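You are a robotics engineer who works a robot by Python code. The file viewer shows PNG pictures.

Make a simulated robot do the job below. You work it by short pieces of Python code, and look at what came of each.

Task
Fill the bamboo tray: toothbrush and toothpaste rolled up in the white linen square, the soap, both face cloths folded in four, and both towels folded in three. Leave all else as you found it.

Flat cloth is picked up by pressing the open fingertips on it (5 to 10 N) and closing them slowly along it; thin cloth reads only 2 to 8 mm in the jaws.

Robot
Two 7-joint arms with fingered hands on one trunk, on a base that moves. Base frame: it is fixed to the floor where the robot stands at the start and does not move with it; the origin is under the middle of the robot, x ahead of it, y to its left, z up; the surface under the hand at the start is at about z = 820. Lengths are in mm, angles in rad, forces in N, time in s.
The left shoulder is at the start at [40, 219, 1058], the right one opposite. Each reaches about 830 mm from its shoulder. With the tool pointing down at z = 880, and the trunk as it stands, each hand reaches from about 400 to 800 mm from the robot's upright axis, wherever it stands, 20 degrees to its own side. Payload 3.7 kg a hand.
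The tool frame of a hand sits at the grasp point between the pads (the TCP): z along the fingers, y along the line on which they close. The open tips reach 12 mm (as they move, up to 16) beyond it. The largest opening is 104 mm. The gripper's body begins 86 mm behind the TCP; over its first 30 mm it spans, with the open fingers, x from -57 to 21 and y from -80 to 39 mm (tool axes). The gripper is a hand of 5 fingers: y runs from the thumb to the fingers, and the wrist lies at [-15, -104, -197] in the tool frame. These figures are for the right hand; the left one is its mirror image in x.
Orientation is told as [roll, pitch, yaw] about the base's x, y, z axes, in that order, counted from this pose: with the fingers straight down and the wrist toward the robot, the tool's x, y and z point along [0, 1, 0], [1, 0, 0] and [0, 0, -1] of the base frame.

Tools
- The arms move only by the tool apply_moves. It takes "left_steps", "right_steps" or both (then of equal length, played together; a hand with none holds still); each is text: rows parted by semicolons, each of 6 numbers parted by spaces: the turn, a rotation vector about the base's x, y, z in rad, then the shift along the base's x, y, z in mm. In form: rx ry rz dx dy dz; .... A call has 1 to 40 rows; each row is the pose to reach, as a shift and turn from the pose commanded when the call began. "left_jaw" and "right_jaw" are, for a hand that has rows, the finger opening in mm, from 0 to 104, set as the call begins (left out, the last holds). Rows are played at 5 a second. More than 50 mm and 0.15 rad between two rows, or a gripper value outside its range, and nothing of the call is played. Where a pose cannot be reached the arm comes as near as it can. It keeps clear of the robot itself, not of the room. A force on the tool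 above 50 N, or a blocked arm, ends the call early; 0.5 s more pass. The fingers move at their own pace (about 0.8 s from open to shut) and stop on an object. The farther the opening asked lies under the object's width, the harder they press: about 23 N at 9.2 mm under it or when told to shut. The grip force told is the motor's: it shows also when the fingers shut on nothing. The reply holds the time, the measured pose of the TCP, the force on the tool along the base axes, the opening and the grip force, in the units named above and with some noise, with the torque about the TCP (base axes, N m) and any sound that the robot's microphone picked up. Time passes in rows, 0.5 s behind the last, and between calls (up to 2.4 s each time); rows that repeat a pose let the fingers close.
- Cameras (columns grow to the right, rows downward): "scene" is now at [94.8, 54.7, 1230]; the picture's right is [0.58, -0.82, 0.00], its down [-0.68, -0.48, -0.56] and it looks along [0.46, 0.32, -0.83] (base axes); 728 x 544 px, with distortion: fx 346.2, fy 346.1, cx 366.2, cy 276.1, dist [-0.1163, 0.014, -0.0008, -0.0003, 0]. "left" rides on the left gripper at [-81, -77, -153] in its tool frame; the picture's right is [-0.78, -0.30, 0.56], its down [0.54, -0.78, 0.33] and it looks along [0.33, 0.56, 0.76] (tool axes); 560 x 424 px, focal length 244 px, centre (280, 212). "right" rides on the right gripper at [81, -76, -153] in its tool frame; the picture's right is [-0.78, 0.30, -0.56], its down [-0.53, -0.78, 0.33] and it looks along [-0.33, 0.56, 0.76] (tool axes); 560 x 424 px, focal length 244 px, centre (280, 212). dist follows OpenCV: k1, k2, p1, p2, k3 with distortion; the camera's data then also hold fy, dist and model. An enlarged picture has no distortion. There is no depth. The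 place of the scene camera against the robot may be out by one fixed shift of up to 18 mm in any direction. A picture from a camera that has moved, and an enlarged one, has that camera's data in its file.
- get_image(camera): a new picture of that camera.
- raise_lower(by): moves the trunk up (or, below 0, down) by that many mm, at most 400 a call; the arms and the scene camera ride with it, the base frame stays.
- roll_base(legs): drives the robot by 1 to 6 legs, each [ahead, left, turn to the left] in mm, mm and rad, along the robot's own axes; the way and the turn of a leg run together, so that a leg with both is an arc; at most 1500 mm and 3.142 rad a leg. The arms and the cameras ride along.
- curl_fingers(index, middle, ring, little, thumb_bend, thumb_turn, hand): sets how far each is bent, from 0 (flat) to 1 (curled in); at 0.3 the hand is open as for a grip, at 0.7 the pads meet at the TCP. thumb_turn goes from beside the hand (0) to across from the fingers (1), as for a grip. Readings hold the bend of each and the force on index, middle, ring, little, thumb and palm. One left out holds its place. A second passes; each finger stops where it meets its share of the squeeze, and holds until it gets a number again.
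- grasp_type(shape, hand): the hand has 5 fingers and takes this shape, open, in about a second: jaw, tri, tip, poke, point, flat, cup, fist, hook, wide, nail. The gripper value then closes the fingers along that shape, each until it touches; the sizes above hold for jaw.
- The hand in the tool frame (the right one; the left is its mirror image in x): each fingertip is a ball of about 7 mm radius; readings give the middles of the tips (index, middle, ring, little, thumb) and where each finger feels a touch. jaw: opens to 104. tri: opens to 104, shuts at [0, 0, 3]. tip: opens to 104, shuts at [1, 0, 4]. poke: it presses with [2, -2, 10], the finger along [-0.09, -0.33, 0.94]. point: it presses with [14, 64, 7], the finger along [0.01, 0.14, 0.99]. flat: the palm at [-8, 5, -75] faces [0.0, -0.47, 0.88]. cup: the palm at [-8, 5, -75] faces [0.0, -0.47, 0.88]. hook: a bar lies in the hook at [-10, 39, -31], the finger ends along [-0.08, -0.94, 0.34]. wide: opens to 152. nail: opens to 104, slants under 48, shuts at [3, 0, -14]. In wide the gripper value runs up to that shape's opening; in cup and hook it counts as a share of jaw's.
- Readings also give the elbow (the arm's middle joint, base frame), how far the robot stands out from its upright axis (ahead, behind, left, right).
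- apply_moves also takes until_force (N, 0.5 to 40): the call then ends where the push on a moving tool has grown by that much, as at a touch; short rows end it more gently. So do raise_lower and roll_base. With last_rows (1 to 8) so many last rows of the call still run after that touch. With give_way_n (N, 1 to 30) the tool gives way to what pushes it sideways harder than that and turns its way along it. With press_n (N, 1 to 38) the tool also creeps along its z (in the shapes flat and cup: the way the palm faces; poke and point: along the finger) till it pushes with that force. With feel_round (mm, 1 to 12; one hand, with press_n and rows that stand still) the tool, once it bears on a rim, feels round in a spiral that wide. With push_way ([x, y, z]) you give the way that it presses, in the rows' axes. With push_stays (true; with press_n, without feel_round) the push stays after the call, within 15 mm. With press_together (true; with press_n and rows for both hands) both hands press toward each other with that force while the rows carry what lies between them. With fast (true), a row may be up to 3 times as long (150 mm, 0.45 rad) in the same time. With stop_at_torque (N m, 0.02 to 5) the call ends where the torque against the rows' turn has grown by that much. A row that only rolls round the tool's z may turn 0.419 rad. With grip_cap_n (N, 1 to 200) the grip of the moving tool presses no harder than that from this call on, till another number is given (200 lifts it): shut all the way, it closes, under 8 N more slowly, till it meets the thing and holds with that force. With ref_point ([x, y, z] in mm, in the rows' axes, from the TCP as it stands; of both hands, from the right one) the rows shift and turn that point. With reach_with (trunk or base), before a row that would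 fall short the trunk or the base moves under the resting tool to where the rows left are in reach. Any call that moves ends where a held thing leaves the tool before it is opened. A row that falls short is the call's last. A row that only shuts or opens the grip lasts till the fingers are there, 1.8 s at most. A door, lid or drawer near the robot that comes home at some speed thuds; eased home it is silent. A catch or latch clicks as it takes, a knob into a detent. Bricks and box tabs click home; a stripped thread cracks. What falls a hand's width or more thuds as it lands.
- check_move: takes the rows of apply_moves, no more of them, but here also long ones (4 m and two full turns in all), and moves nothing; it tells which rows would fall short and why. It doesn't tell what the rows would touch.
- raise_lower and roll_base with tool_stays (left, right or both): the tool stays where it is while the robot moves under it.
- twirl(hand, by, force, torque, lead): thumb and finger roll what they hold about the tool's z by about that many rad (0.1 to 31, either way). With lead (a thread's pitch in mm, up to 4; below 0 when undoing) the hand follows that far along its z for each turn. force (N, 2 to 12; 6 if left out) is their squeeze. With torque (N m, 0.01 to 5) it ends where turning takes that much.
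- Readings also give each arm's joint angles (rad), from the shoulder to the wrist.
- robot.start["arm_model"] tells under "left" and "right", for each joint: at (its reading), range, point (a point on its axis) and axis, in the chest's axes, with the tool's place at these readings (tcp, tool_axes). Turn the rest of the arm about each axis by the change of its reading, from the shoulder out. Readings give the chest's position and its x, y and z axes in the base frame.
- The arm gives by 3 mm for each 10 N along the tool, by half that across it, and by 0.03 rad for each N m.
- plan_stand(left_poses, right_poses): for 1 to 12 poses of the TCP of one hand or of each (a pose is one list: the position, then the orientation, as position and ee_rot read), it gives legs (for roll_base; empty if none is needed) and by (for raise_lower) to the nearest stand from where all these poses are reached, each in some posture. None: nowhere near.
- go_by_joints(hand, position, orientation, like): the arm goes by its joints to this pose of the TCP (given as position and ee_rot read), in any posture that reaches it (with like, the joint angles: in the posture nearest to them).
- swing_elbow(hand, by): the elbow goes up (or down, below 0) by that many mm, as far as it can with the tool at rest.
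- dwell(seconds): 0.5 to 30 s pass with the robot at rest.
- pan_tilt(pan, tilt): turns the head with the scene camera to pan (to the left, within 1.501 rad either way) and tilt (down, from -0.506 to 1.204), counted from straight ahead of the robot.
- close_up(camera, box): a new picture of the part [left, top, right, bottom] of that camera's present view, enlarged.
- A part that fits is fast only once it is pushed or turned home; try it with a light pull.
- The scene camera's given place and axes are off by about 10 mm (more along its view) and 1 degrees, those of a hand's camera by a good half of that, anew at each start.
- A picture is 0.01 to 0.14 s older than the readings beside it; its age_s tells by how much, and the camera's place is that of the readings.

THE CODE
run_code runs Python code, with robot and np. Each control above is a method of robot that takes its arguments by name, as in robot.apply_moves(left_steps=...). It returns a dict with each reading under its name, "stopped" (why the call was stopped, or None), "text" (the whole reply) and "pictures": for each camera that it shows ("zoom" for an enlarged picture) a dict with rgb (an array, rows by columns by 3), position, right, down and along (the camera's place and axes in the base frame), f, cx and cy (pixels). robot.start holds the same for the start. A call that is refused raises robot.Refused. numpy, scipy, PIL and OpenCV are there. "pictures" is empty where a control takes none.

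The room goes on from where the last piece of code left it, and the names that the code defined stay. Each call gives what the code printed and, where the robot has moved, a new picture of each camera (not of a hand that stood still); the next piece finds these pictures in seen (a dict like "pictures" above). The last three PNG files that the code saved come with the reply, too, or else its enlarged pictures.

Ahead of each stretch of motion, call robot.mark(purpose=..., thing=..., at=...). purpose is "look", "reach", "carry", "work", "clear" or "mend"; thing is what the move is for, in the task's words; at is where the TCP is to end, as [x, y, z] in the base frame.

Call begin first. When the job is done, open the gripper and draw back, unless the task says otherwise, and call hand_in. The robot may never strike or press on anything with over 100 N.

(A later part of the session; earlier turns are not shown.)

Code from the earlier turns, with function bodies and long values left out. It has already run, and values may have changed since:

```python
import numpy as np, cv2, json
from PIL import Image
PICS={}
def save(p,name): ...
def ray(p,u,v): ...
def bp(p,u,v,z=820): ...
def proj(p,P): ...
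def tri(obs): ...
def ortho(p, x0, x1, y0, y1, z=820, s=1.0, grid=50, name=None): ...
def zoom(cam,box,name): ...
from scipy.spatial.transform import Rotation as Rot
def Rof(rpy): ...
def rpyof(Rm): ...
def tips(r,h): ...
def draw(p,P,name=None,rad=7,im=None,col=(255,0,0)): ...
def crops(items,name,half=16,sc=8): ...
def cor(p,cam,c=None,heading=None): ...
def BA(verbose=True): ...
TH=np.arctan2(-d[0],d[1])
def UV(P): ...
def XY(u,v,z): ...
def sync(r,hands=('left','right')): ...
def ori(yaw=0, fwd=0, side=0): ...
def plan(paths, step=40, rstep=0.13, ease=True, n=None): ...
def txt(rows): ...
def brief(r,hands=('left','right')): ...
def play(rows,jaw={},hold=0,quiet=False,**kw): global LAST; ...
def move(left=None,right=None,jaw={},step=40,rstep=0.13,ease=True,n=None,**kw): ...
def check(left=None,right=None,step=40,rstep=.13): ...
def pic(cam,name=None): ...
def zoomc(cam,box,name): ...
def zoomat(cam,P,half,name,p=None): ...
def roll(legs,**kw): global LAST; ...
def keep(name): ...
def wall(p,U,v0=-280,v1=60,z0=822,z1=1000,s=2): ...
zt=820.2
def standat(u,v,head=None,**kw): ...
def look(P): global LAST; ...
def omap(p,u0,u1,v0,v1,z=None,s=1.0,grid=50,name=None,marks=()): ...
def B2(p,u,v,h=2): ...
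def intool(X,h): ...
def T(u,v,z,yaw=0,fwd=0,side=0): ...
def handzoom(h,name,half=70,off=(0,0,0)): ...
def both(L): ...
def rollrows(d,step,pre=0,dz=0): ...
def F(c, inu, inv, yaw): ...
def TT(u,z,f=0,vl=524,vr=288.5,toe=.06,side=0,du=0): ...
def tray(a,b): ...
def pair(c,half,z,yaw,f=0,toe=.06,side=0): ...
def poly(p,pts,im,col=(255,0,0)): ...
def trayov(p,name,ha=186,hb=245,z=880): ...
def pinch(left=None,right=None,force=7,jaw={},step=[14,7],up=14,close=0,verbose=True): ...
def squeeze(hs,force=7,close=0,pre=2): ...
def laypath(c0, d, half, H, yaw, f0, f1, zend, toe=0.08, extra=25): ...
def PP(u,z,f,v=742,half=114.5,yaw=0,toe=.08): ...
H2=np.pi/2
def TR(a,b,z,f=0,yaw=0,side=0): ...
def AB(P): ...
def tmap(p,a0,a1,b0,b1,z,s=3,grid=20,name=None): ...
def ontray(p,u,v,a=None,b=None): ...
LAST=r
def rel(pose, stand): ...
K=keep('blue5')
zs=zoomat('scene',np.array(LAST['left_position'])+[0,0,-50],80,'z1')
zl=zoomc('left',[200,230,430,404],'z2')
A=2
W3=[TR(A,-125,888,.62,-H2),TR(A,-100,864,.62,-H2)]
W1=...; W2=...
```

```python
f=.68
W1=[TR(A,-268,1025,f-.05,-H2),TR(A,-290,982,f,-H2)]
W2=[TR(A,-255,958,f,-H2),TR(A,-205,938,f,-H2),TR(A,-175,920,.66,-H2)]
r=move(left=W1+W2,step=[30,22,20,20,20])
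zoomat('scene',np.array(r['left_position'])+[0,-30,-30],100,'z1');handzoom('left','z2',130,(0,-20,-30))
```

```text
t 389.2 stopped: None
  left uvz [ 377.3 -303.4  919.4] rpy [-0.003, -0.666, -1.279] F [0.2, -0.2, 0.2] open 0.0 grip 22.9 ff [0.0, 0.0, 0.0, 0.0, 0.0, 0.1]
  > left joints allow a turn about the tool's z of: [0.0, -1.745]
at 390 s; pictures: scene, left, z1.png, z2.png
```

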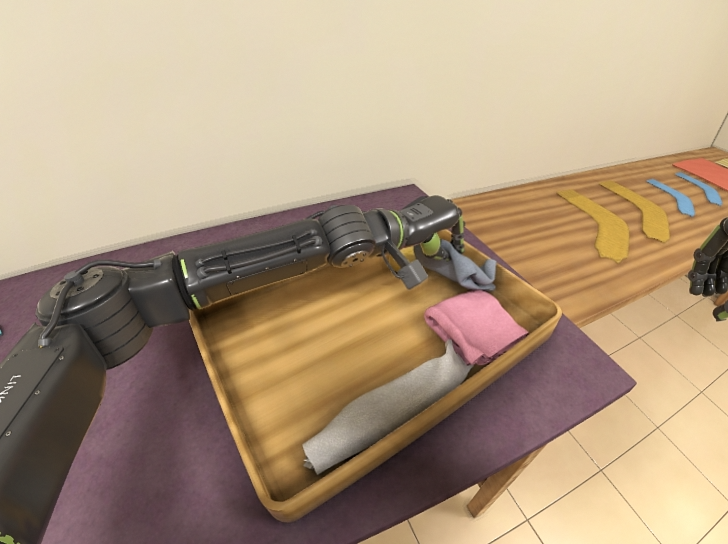

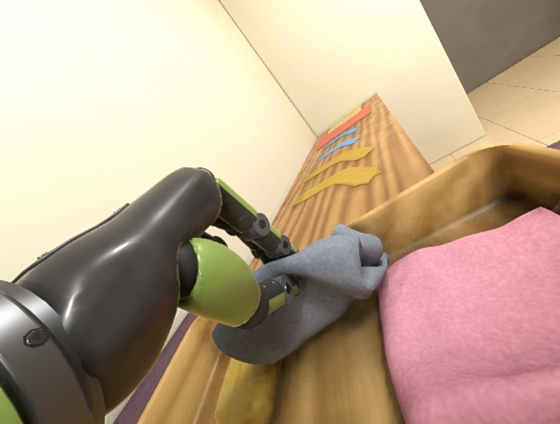

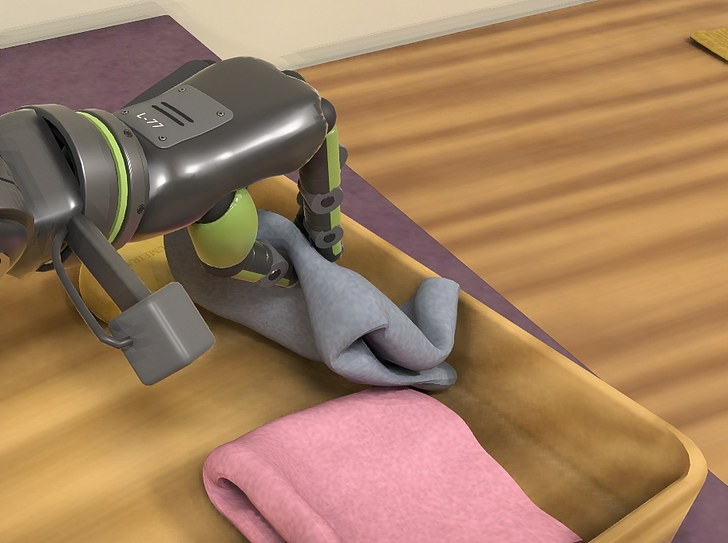

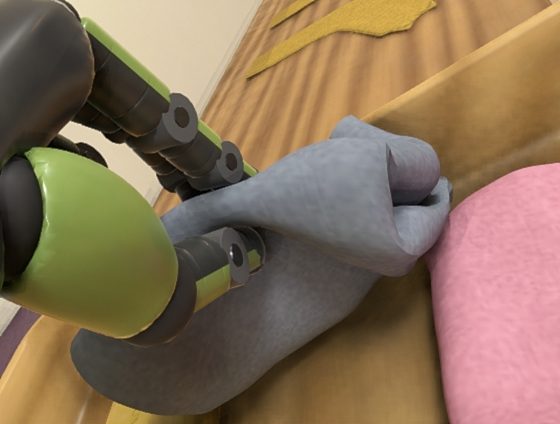

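```python
r=move(left=[TR(A,-135,900,.64,-H2),TR(A+2,-104,870,.62,-H2)],step=18)
zoomat('scene',np.array(r['left_position'])+[0,-50,-10],100,'z1');handzoom('left','z2',130,(0,-20,-10))
```

```text
t 391.5 stopped: None
  left uvz [ 364.8 -231.5  871.1] rpy [0.003, -0.624, -1.289] F [0.6, 0.2, -0.1] open 0.0 grip 22.8 ff [0.1, 0.0, 0.0, 0.1, 0.0, 0.0]
  > left joints allow a turn about the tool's z of: [0.175, -2.094]
at 392 s; pictures: scene, left, z1.png, z2.png
```

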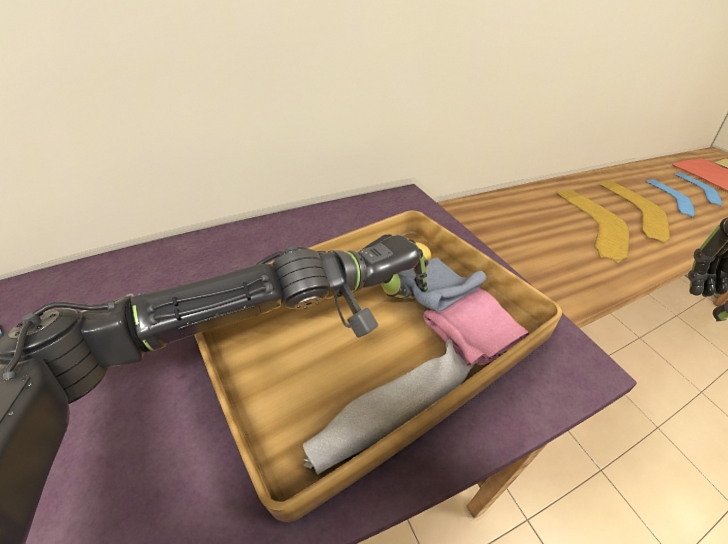

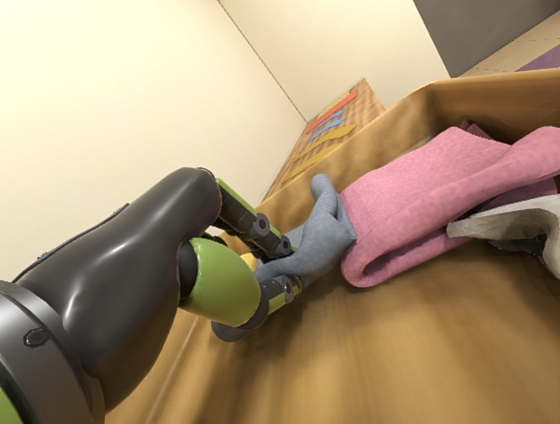

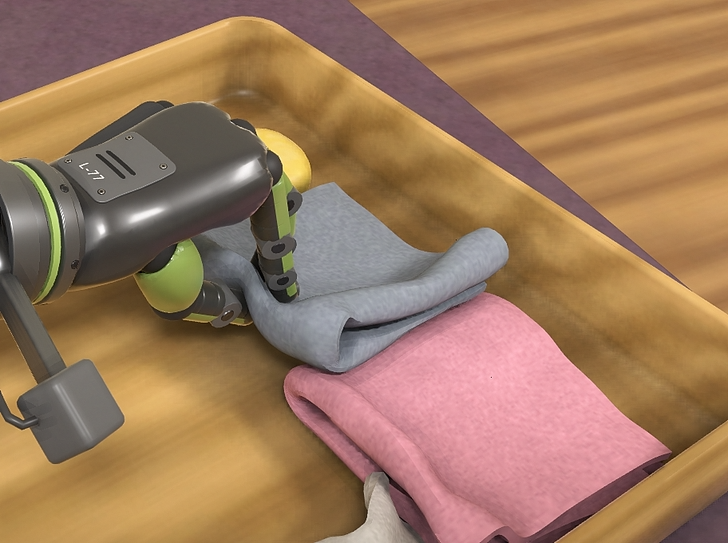

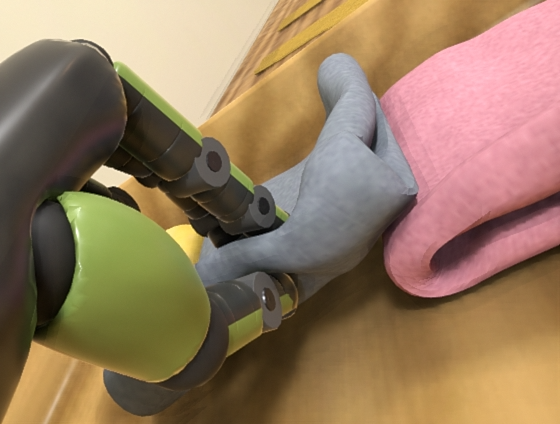

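```python
r=move(left=[TR(A+2,-97,857,.62,-H2)],step=10,quiet=True)
robot.mark(purpose='clear',thing='second face cloth',at=list(map(float,T(320,150,1000)[0])))
r=move(left=[(None,None)],hold=1,jaw={'left':32},quiet=True)
r=move(left=[TR(A+2,-62,872,.6,-H2),TR(10,20,940,.35,-H2+.25),T(310,150,1010,-.55,0.05)],step=[14,32,42])
zoomat('scene',XY(*tray(0,-150),845),100,'z1')
p=pic('scene');tmap(p,-200,200,-260,40,845,s=2.2,name='z2')
```

```text
t 397.4 stopped: None
  left uvz [ 311.1  150.8 1010.5] rpy [0.0, -0.052, -0.448] F [0.3, 0.0, 0.0] open 33.6 grip 0.1 ff [0.0, 0.0, 0.0, 0.0, 0.0, 0.0]
  > left joints allow a turn about the tool's z of: [3.84, -2.269]
at 397 s; pictures: scene, left, z1.png, z2.png
```

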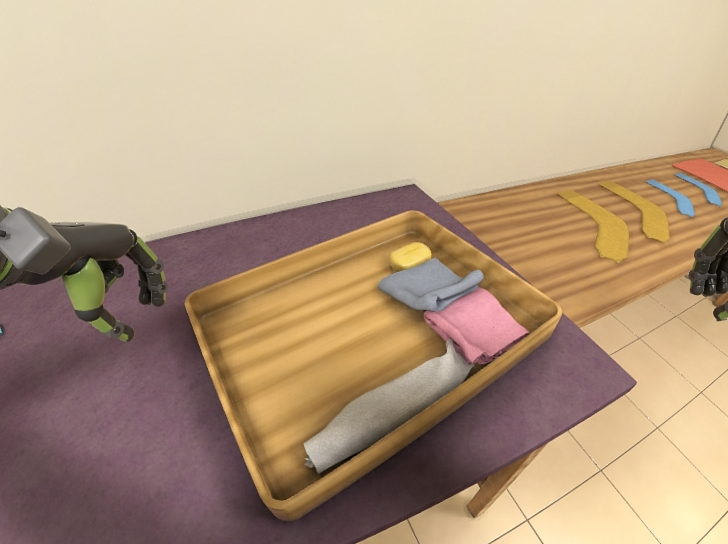

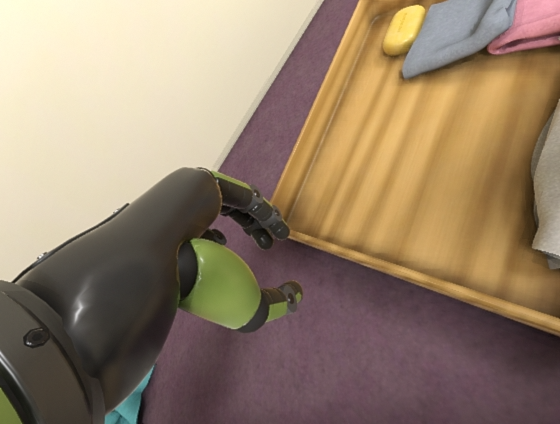

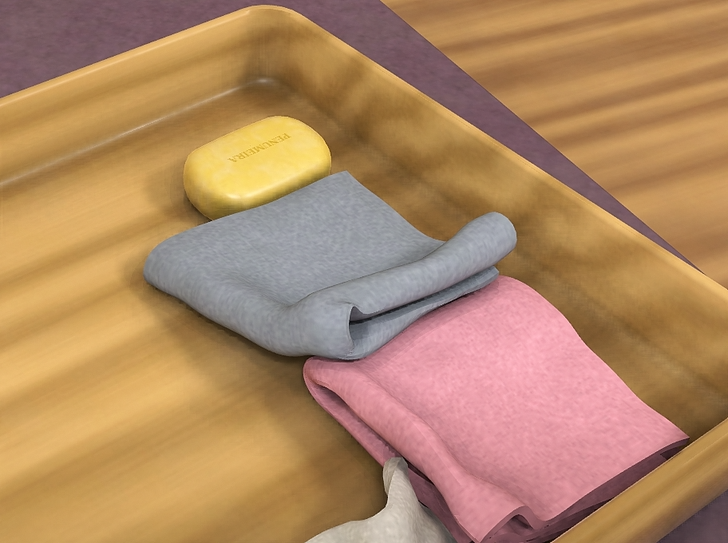

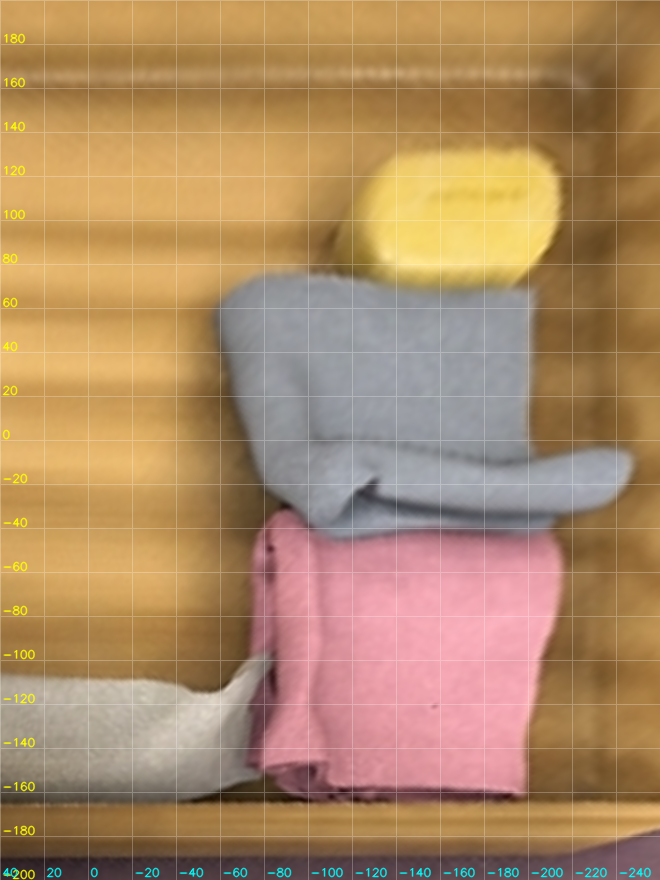

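```python
K=keep('blue6')
zs=zoomat('scene',XY(*tray(-10,-160),850),65,'z1')
zl=zoomc('left',[390,0,560,128],'z2')
zr=zoomc('right',[0,0,210,159],'z3')
```

```text
at 397 s; pictures: z1.png, z2.png, z3.png
```

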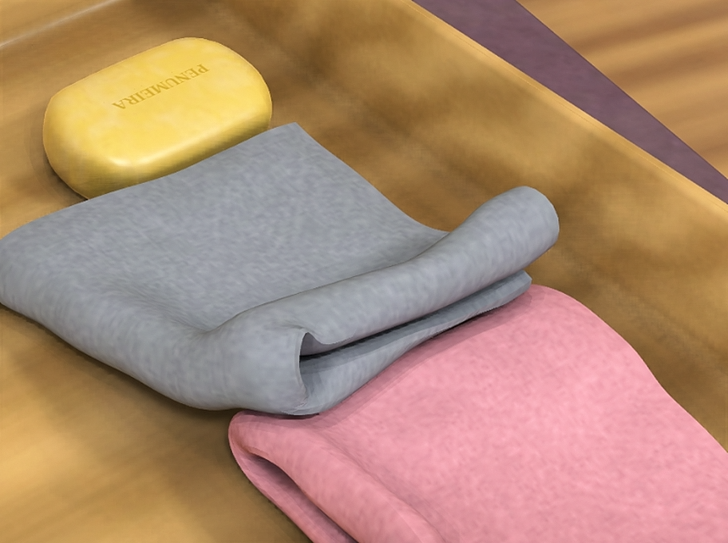

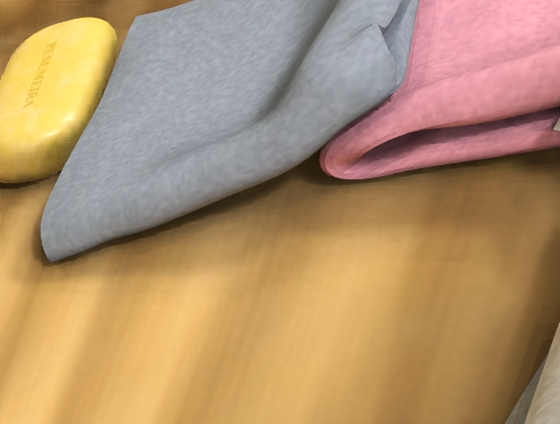

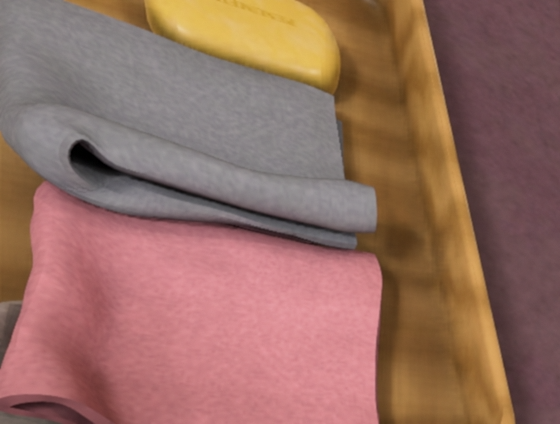

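```python
z=PICS['tan0']
pts=[(98,367),(180,379),(270,382),(360,374),(440,358),(510,332),(565,300),(605,257),(632,222)]
P=np.array([B2(z,*p,h=5) for p in pts]);print(P, np.linalg.norm(np.diff(P,axis=0),axis=1).sum())
q=cor(PICS['blue3_scene'],'scene')
omap(q,400,830,450,1280,z=zt+10,s=1.2,grid=50,name='z1')
q2=cor(PICS['blue3_left'],'left');q3=cor(PICS['blue3_right'],'right');q4=cor(PICS['blue1_right'],'right');q5=cor(PICS['blue1_left'],'left')
a=[omap(x,400,830,450,1280,z=zt+10,s=1.0,grid=50) for x in(q2,q3,q4,q5)]
Image.fromarray(np.vstack(a[:2])).save('z2.png');Image.fromarray(np.vstack(a[2:])).save('z3.png')
```

```text
[[ 464.7 1158.9  825.2]
 [ 455.4 1121.2  825.2]
 [ 453.4 1080.9  825.2]
 [ 460.2 1040.8  825.2]
 [ 473.6 1004.3  825.2]
 [ 495.8  971.   825.2]
 [ 524.3  942.8  825.2]
 [ 564.8  919.2  825.2]
 [ 600.   901.5  825.2]] 325.10832620286874
at 397 s; pictures: z1.png, z2.png, z3.png
```

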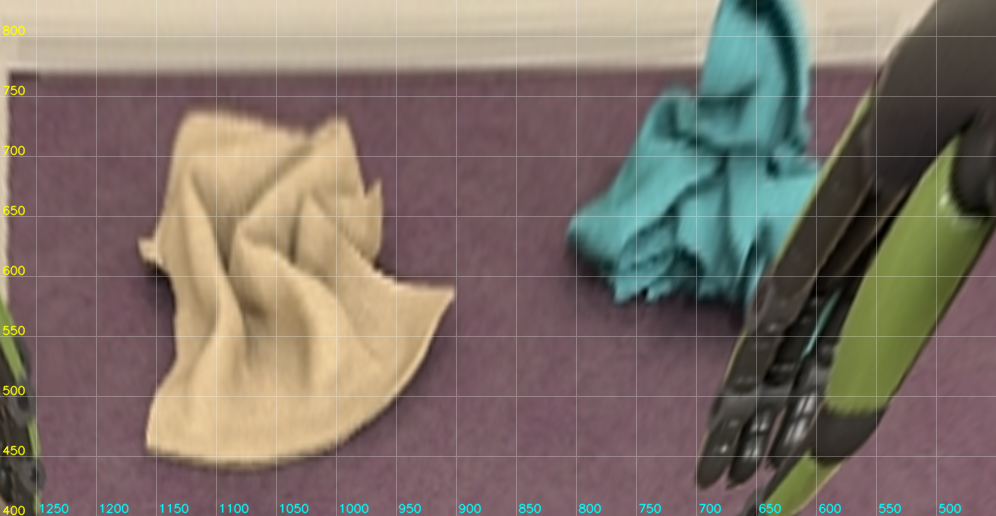

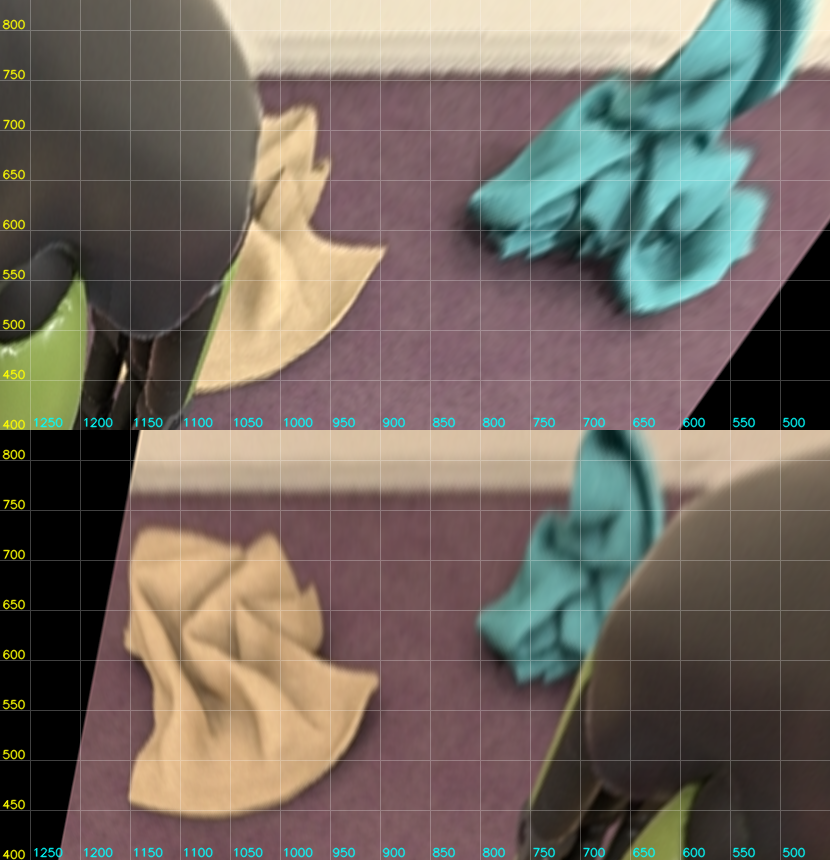

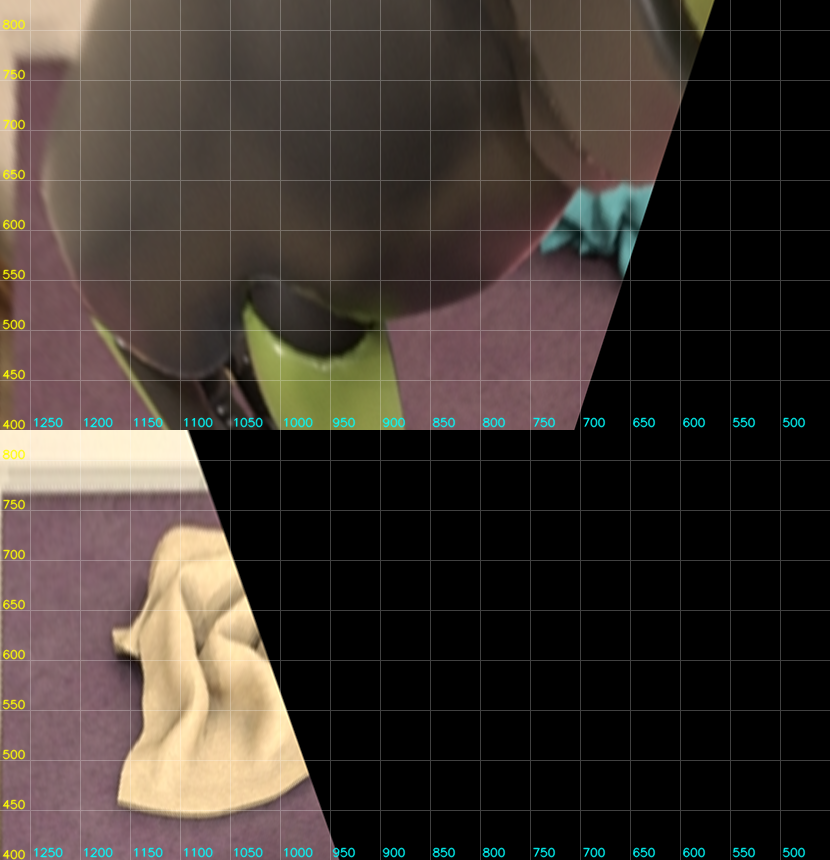

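```python
robot.mark(purpose='reach',thing='tan towel',at=list(map(float,XY(540,1030,870))))
r=standat(-70,785,TH+.35)
brief(r)
zs=zoomat('scene',XY(570,1040,830),130,'z1');PICS['tan1']=zs
omap(zs,400,800,850,1250,z=zt+6,s=2,grid=20,name='z2')
```

```text
base [-145.8, 769.0, 0.453] None
stand uv [-67.7 779.8] 0.35218512830508375
t 401.2 stopped: None
  left uvz [ 187.5 1120.7 1009.7] rpy [-0.002, -0.054, 0.308] F [-0.7, 0.2, -0.4] open 33.6 grip 0.1 ff [0.0, 0.0, 0.1, 0.0, 0.0, 0.0]
  right uvz [ 409.   532.7 1022.3] rpy [-0.003, 0.008, 0.354] F [-0.5, 0.0, 0.0] open 24.9 grip 0.0 ff [0.0, 0.0, 0.0, 0.1, 0.1, 0.1]
at 401 s; pictures: scene, right, left, z1.png, z2.png
```

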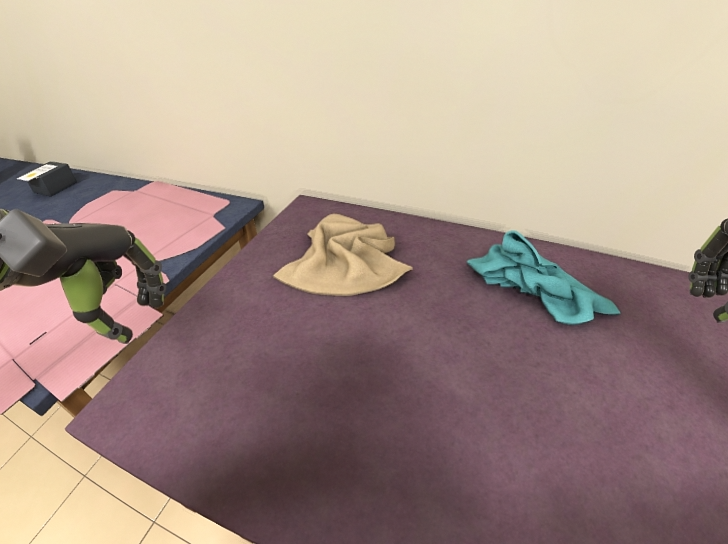

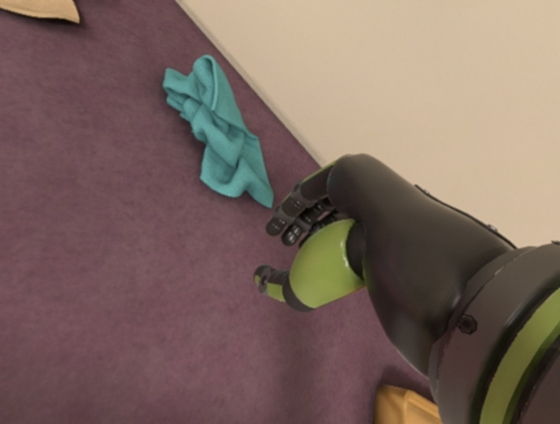

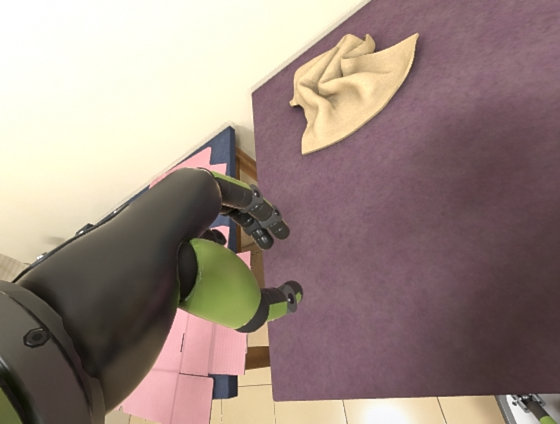

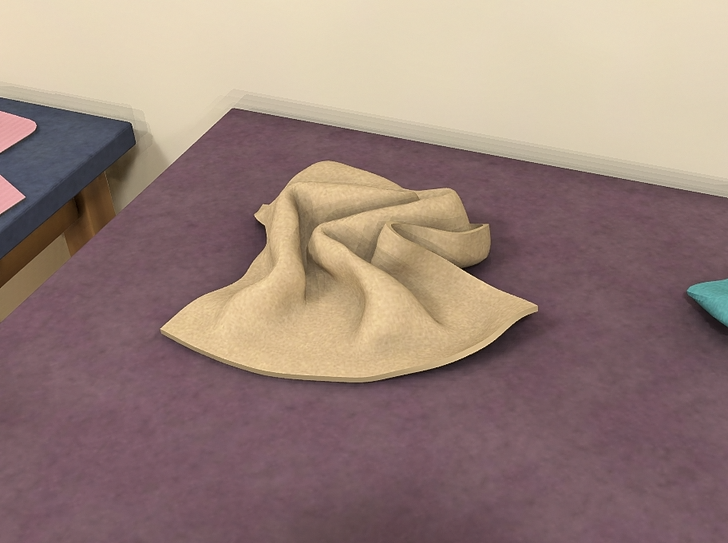

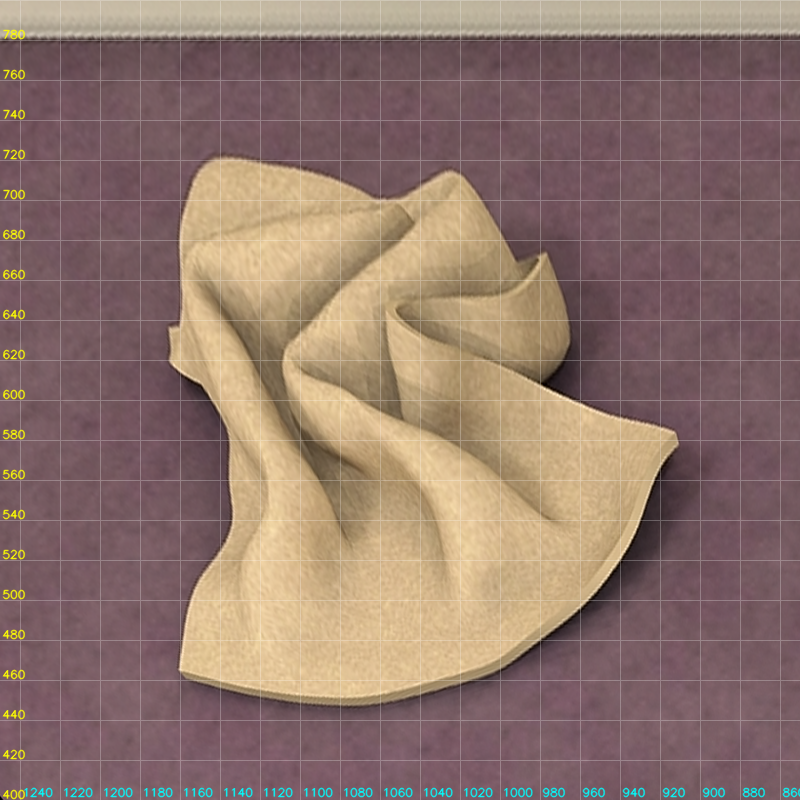

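```python
K=keep('tan1')
for nm,a,b in [('R',(632,222),(538,307)),('L',(98,366),(161,329))]:
    X,res=tri([(PICS['tan0'],*a),(PICS['tan1'],*b)]);print(nm,UV(X),res)
zl=zoomc('left',[270,20,440,168],'z1')
omap(zl,400,800,850,1250,z=zt+6,s=2,grid=20,name='z1')
PICS['teal1s']=zoomc('scene',[455,210,635,345],'z2')
PICS['teal1r']=zoomc('right',[110,45,335,215],'z3')
```

```text
R [560.6 908.1 845.5] [np.float64(1.3193452542666475), np.float64(1.3193452542663675)]
L [ 464.1 1158.9  826.5] [np.float64(0.34225383876782794), np.float64(0.3422538387675635)]
at 401 s; pictures: z1.png, z2.png, z3.png
```

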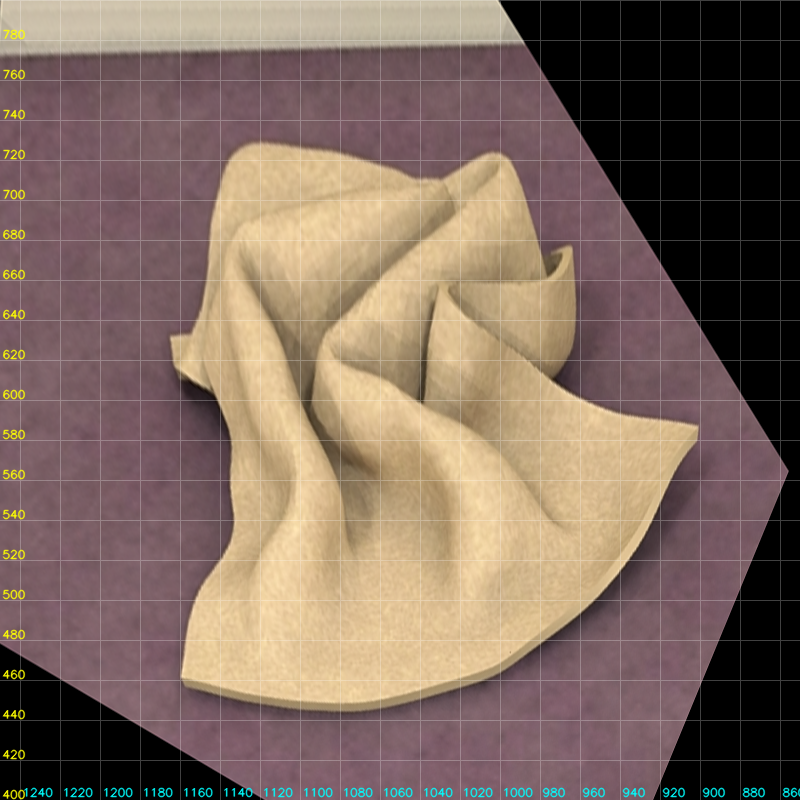

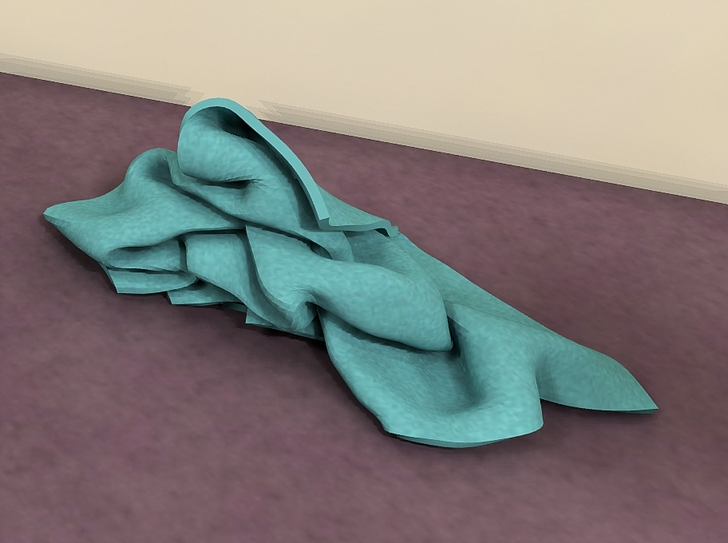

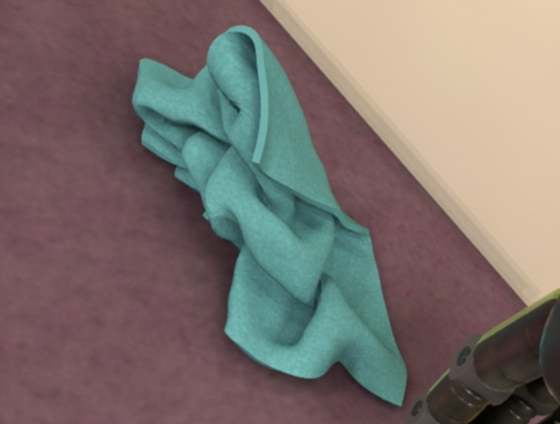

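```python
pl=(493,1129,-.17);pr=(556,951,1.0)
Wl=[T(400,1140,960,pl[2]+.1),T(pl[0],pl[1],880,pl[2])];Wr=[T(520,830,970,.75),T(pr[0],pr[1],885,pr[2])]
check(left=Wl+[T(pl[0],pl[1],835,pl[2])],right=Wr+[T(pr[0],pr[1],835,pr[2])])
```

```text
15 rows: every row is in reach
left fingertips at the last pose, as now bent (base frame): [[399.0, 1161.0, 832.0], [402.0, 1179.0, 832.0], [372.0, 1197.0, 891.0], [372.0, 1209.0, 898.0], [353.0, 1173.0, 833.0]]
right fingertips at the last pose, as now bent (base frame): [[462.0, 1019.0, 830.0], [478.0, 1012.0, 830.0], [492.0, 1004.0, 833.0], [506.0, 999.0, 845.0], [450.0, 982.0, 830.0]]
at 401 s; pictures: scene
```

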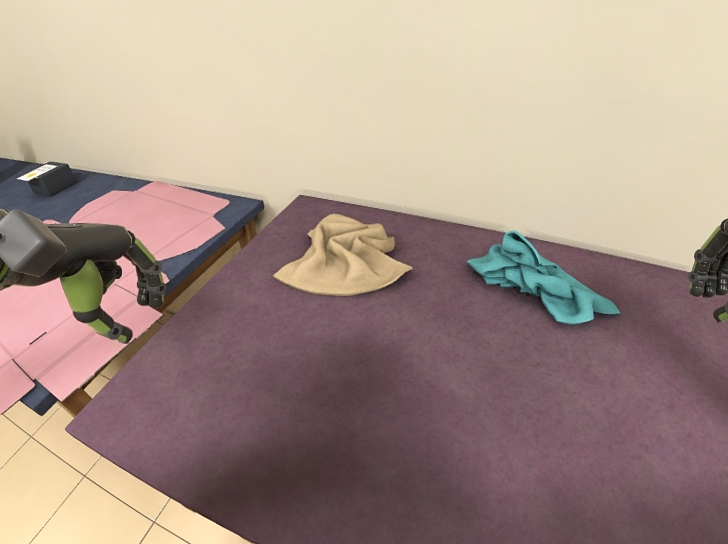

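```python
r=robot.grasp_type(shape='jaw',hand='left');LAST=r
r=move(left=Wl,right=Wr,jaw={'left':40,'right':40},step=[42,30])
PL=pic('left');PR=pic('right')
def tipmarks(r,h): return [UV(t)[:2] for t in tips(r,h)[[0,1,4]]]
omap(PL,430,630,1040,1220,z=zt+8,s=3.5,grid=20,name='z1',marks=tipmarks(r,'left'))
omap(PR,470,670,870,1050,z=zt+18,s=3.5,grid=20,name='z2',marks=tipmarks(r,'right'))
```

```text
t 406.1 stopped: None
  left uvz [ 494.3 1127.8  879.6] rpy [0.002, 0.001, -0.075] F [0.0, 0.8, -0.7] open 38.9 grip 0.0 ff [0.1, 0.1, 0.0, 0.0, 0.0, 0.1]
  right uvz [556.7 947.8 885. ] rpy [0.002, 0.0, 1.098] F [-0.2, 1.1, 0.3] open 40.1 grip 0.1 ff [0.0, 0.1, 0.0, 0.0, 0.0, 0.0]
  > left joints allow a turn about the tool's z of: [0.873, -1.92]
  > right joints allow a turn about the tool's z of: [1.745, -0.698]
at 406 s; pictures: scene, right, left, z1.png, z2.png
```

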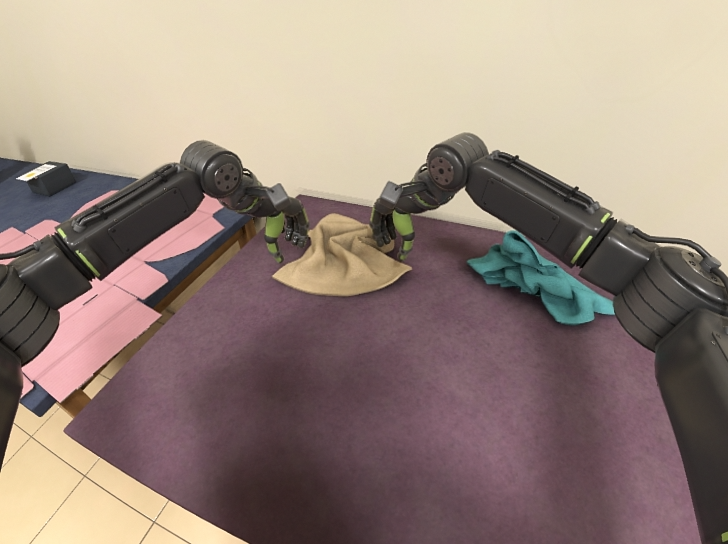

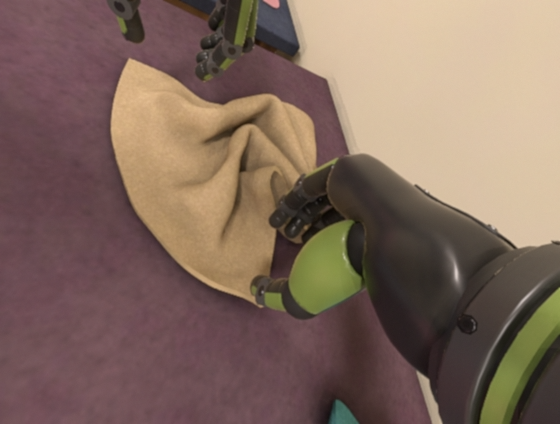

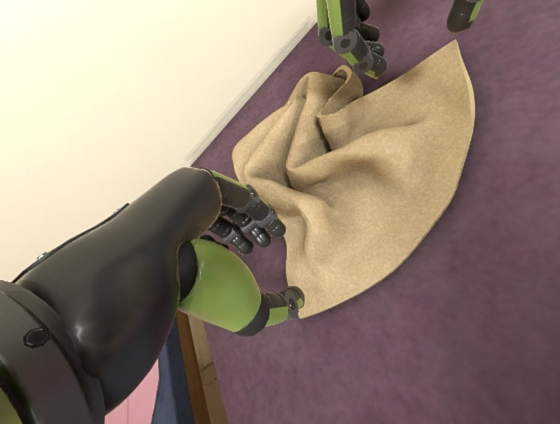

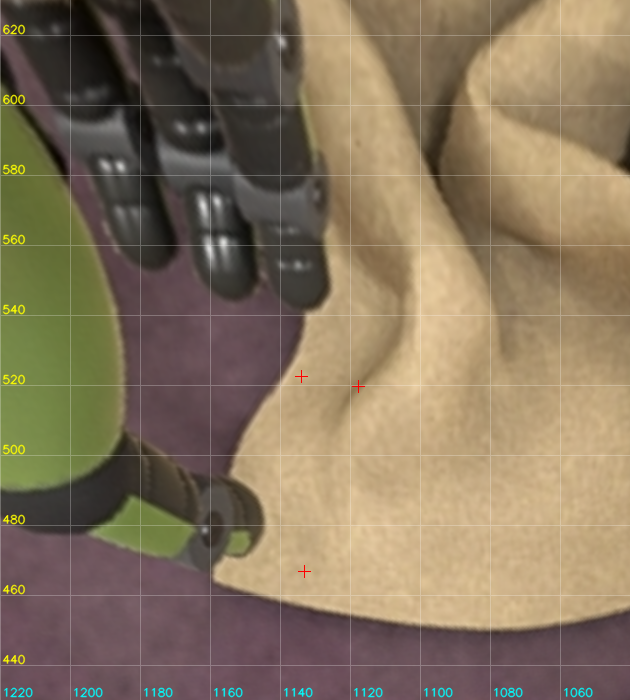

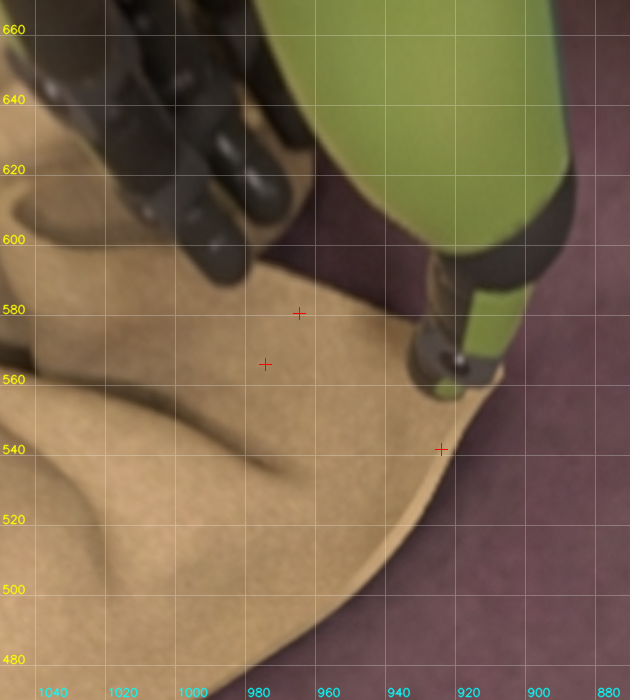

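```python
pl=(493.5,1126,-.17);pr=(555,957,1.0)
robot.mark(purpose='work',thing='tan towel',at=list(map(float,XY(pr[0],pr[1],837))))
r=move(left=[T(pl[0],pl[1],850,pl[2]),T(pl[0],pl[1],837,pl[2])],right=[T(pr[0],pr[1],850,pr[2]),T(pr[0],pr[1],837,pr[2])],step=[14,7],quiet=True)
r=squeeze(['left','right'],7.5)
r=move(left=[T(485,1128,872,pl[2]+.08,.04)],right=[T(545,950,872,pr[2]-.08,.04)],step=14)
sync(r)
handzoom('left','z1',100,(0,0,-10));handzoom('right','z2',100,(0,0,-10));zoomat('scene',XY(540,1040,840),100,'z3')
```

```text
{'left': (array([ 493.9, 1125.4,  835. ]), 6.3), 'right': (array([556.4, 954.3, 833.7]), 7.3)}
t 411.2 stopped: None
  left uvz [ 493.9 1125.5  835.1] rpy [0.001, -0.004, -0.075] F [0.3, 1.0, 6.7] open 0.1 grip 23.0 ff [0.0, 0.0, 0.0, 0.0, 0.0, 0.0]
  right uvz [557.  954.3 834.4] rpy [0.0, -0.008, 1.098] F [0.3, -1.7, 7.4] open 0.0 grip 23.3 ff [0.0, 0.0, 0.0, 0.1, 0.1, 0.0]
  > left joints allow a turn about the tool's z of: [0.873, -1.92]
  > right joints allow a turn about the tool's z of: [1.745, -0.698]
[-7.0, 4.0, 5.3] [10.9, 3.4, 4.0] [-0.7, -10.1, 3.4]
[6.7, 3.4, 3.4] [-10.8, 4.2, 3.9] [1.2, -11.3, 3.9]
t 412.7 stopped: None
  left uvz [ 484.9 1128.1  868.9] rpy [-0.002, -0.034, 0.011] F [0.7, 0.3, -0.4] open 0.1 grip 23.5 ff [0.0, 0.1, 0.0, 0.0, 0.0, 0.1]
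  right uvz [545.  949.6 870.4] rpy [0.002, -0.03, 1.022] F [-0.2, 0.0, 0.4] open 0.0 grip 22.8 ff [0.0, 0.0, 0.1, 0.1, 0.0, 0.1]
  > left joints allow a turn about the tool's z of: [1.047, -1.92]
  > right joints allow a turn about the tool's z of: [1.92, -0.873]
at 413 s; pictures: scene, right, left, z1.png, z2.png, z3.png
```

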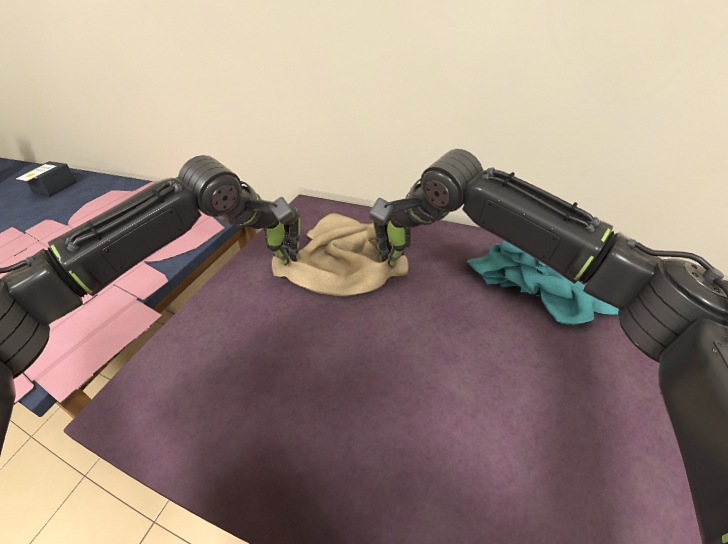

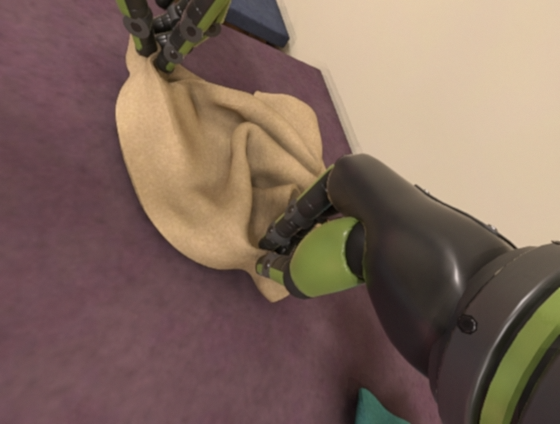

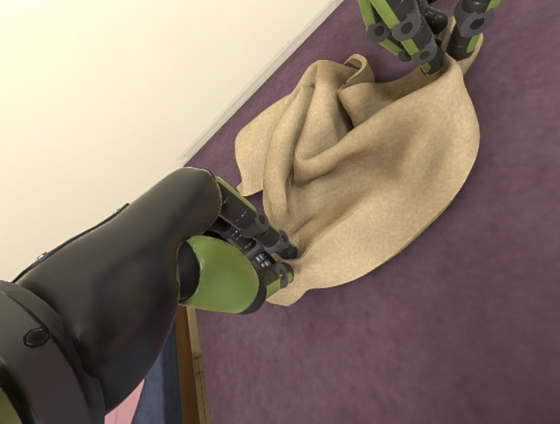

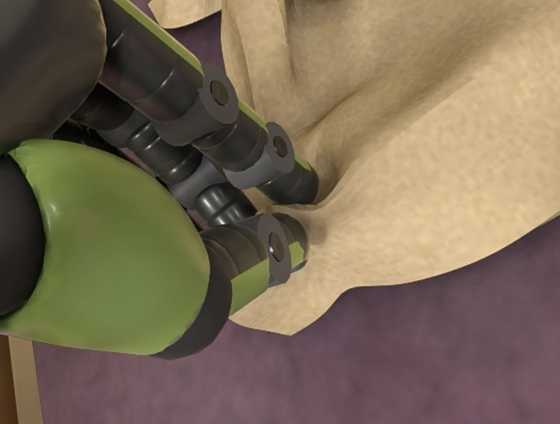

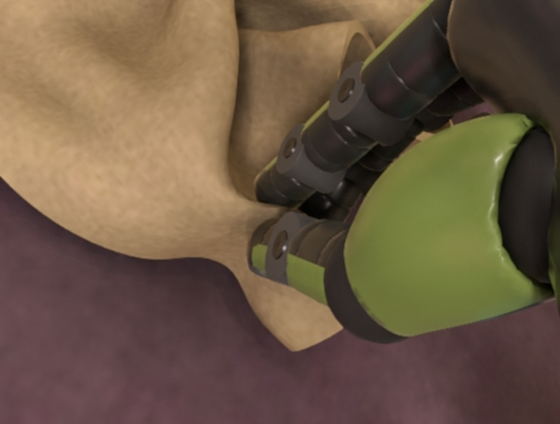

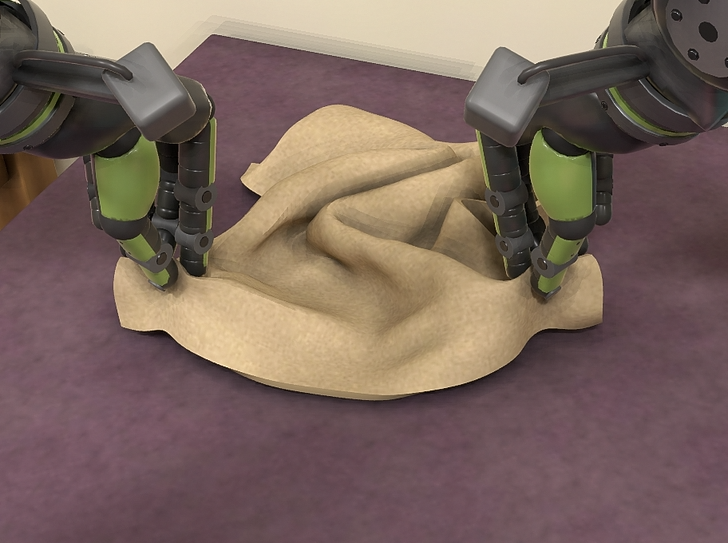

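```python
def here():
    x,y,h=LAST['robot x, y, heading'];s=UV(np.array([x,y,0]))[:2];return s,h-TH
def RP(x,y,z,half,f,toe=.08,yaw=0):
    s,h=here();c=s+x*np.array([np.cos(h),np.sin(h)])+y*np.array([-np.sin(h),np.cos(h)])
    return pair(c,half,z,h+yaw,f,toe)
def RELP(P):
    x,y,h=LAST['robot x, y, heading'];return Rot.from_euler('z',-h).apply(np.array(P,float)-[x,y,0])
print(RELP(LAST['left_position']),RELP(LAST['right_position']))
for zt_,f in[(1270,.6),(1270,.9),(1400,.9),(1400,.6)]:
    W=[RP(610,30,940,108,.1,.25),RP(585,15,1080,113,.35,.1),RP(570,0,zt_,114,f)]
    check(**both(W))
```

```text
[638.9 136.9 868.9] [633.7 -51.4 870.4]
12 rows: every row is in reach
left fingertips at the last pose, as now bent (base frame): [[325.0, 1114.0, 1268.0], [316.0, 1133.0, 1268.0], [307.0, 1145.0, 1269.0], [295.0, 1157.0, 1281.0], [311.0, 1118.0, 1262.0]]
right fingertips at the last pose, as now bent (base frame): [[417.0, 923.0, 1269.0], [426.0, 911.0, 1268.0], [430.0, 892.0, 1270.0], [432.0, 875.0, 1282.0], [409.0, 913.0, 1260.0]]
12 rows: every row is in reach
left fingertips at the last pose, as now bent (base frame): [[326.0, 1114.0, 1270.0], [317.0, 1133.0, 1270.0], [308.0, 1145.0, 1269.0], [292.0, 1156.0, 1279.0], [313.0, 1119.0, 1261.0]]
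right fingertips at the last pose, as now bent (base frame): [[417.0, 923.0, 1270.0], [426.0, 911.0, 1270.0], [430.0, 892.0, 1270.0], [430.0, 874.0, 1279.0], [412.0, 914.0, 1258.0]]
16 rows: every row is in reach
left fingertips at the last pose, as now bent (base frame): [[326.0, 1114.0, 1400.0], [317.0, 1133.0, 1400.0], [308.0, 1145.0, 1399.0], [292.0, 1156.0, 1409.0], [313.0, 1119.0, 1391.0]]
right fingertips at the last pose, as now bent (base frame): [[417.0, 923.0, 1400.0], [426.0, 911.0, 1400.0], [430.0, 892.0, 1400.0], [430.0, 874.0, 1409.0], [412.0, 914.0, 1388.0]]
16 rows: every row is in reach
left fingertips at the last pose, as now bent (base frame): [[325.0, 1114.0, 1398.0], [316.0, 1133.0, 1398.0], [307.0, 1145.0, 1399.0], [295.0, 1157.0, 1411.0], [311.0, 1118.0, 1392.0]]
right fingertips at the last pose, as now bent (base frame): [[417.0, 923.0, 1399.0], [426.0, 911.0, 1398.0], [430.0, 892.0, 1400.0], [432.0, 875.0, 1412.0], [409.0, 913.0, 1390.0]]
at 413 s; pictures: scene
```

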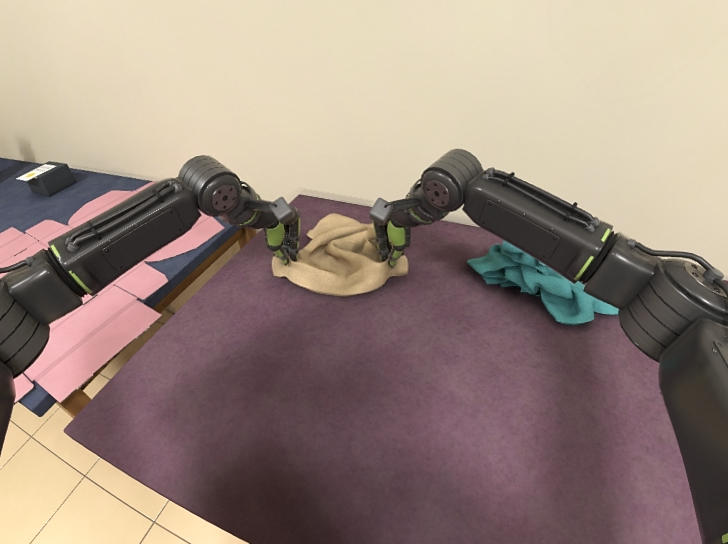

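```python
robot.mark(purpose='work',thing='tan towel',at=list(map(float,RP(570,0,1300,114,.6)['right'][0])))
W=[RP(610,30,940,106,.1,.25),RP(585,15,1080,113,.35,.1),RP(570,0,1300,114,.6)]
r=move(**both(W),step=[28,35,35])
r=robot.pan_tilt(pan=0,tilt=.45);LAST=r;brief(r)
```

```text
t 416.5 stopped: None
  left uvz [ 428.3 1082.6 1300.7] rpy [0.0, -0.602, 0.375] F [0.9, -0.6, 0.3] open 0.1 grip 22.3 ff [0.1, 0.1, 0.0, 0.0, 0.1, 0.0]
  right uvz [ 506.1  870.3 1300. ] rpy [0.0, -0.597, 0.539] F [-1.1, -0.5, -0.4] open 0.0 grip 22.8 ff [0.0, 0.0, 0.0, 0.0, 0.0, 0.0]
  > left joints allow a turn about the tool's z of: [1.571, -1.571]
  > right joints allow a turn about the tool's z of: [1.571, -1.571]
t 417.7 stopped: None
  left uvz [ 429.  1081.9 1300.2] rpy [-0.002, -0.602, 0.375] F [0.3, -0.5, -0.5] open 0.1 grip 22.8 ff [0.0, 0.0, 0.0, 0.0, 0.0, 0.0]
  right uvz [ 506.3  870.3 1299.5] rpy [-0.002, -0.6, 0.538] F [-0.2, 0.1, 0.8] open 0.0 grip 22.9 ff [0.1, 0.0, 0.0, 0.1, 0.2, 0.0]
at 418 s; pictures: scene, right, left
```

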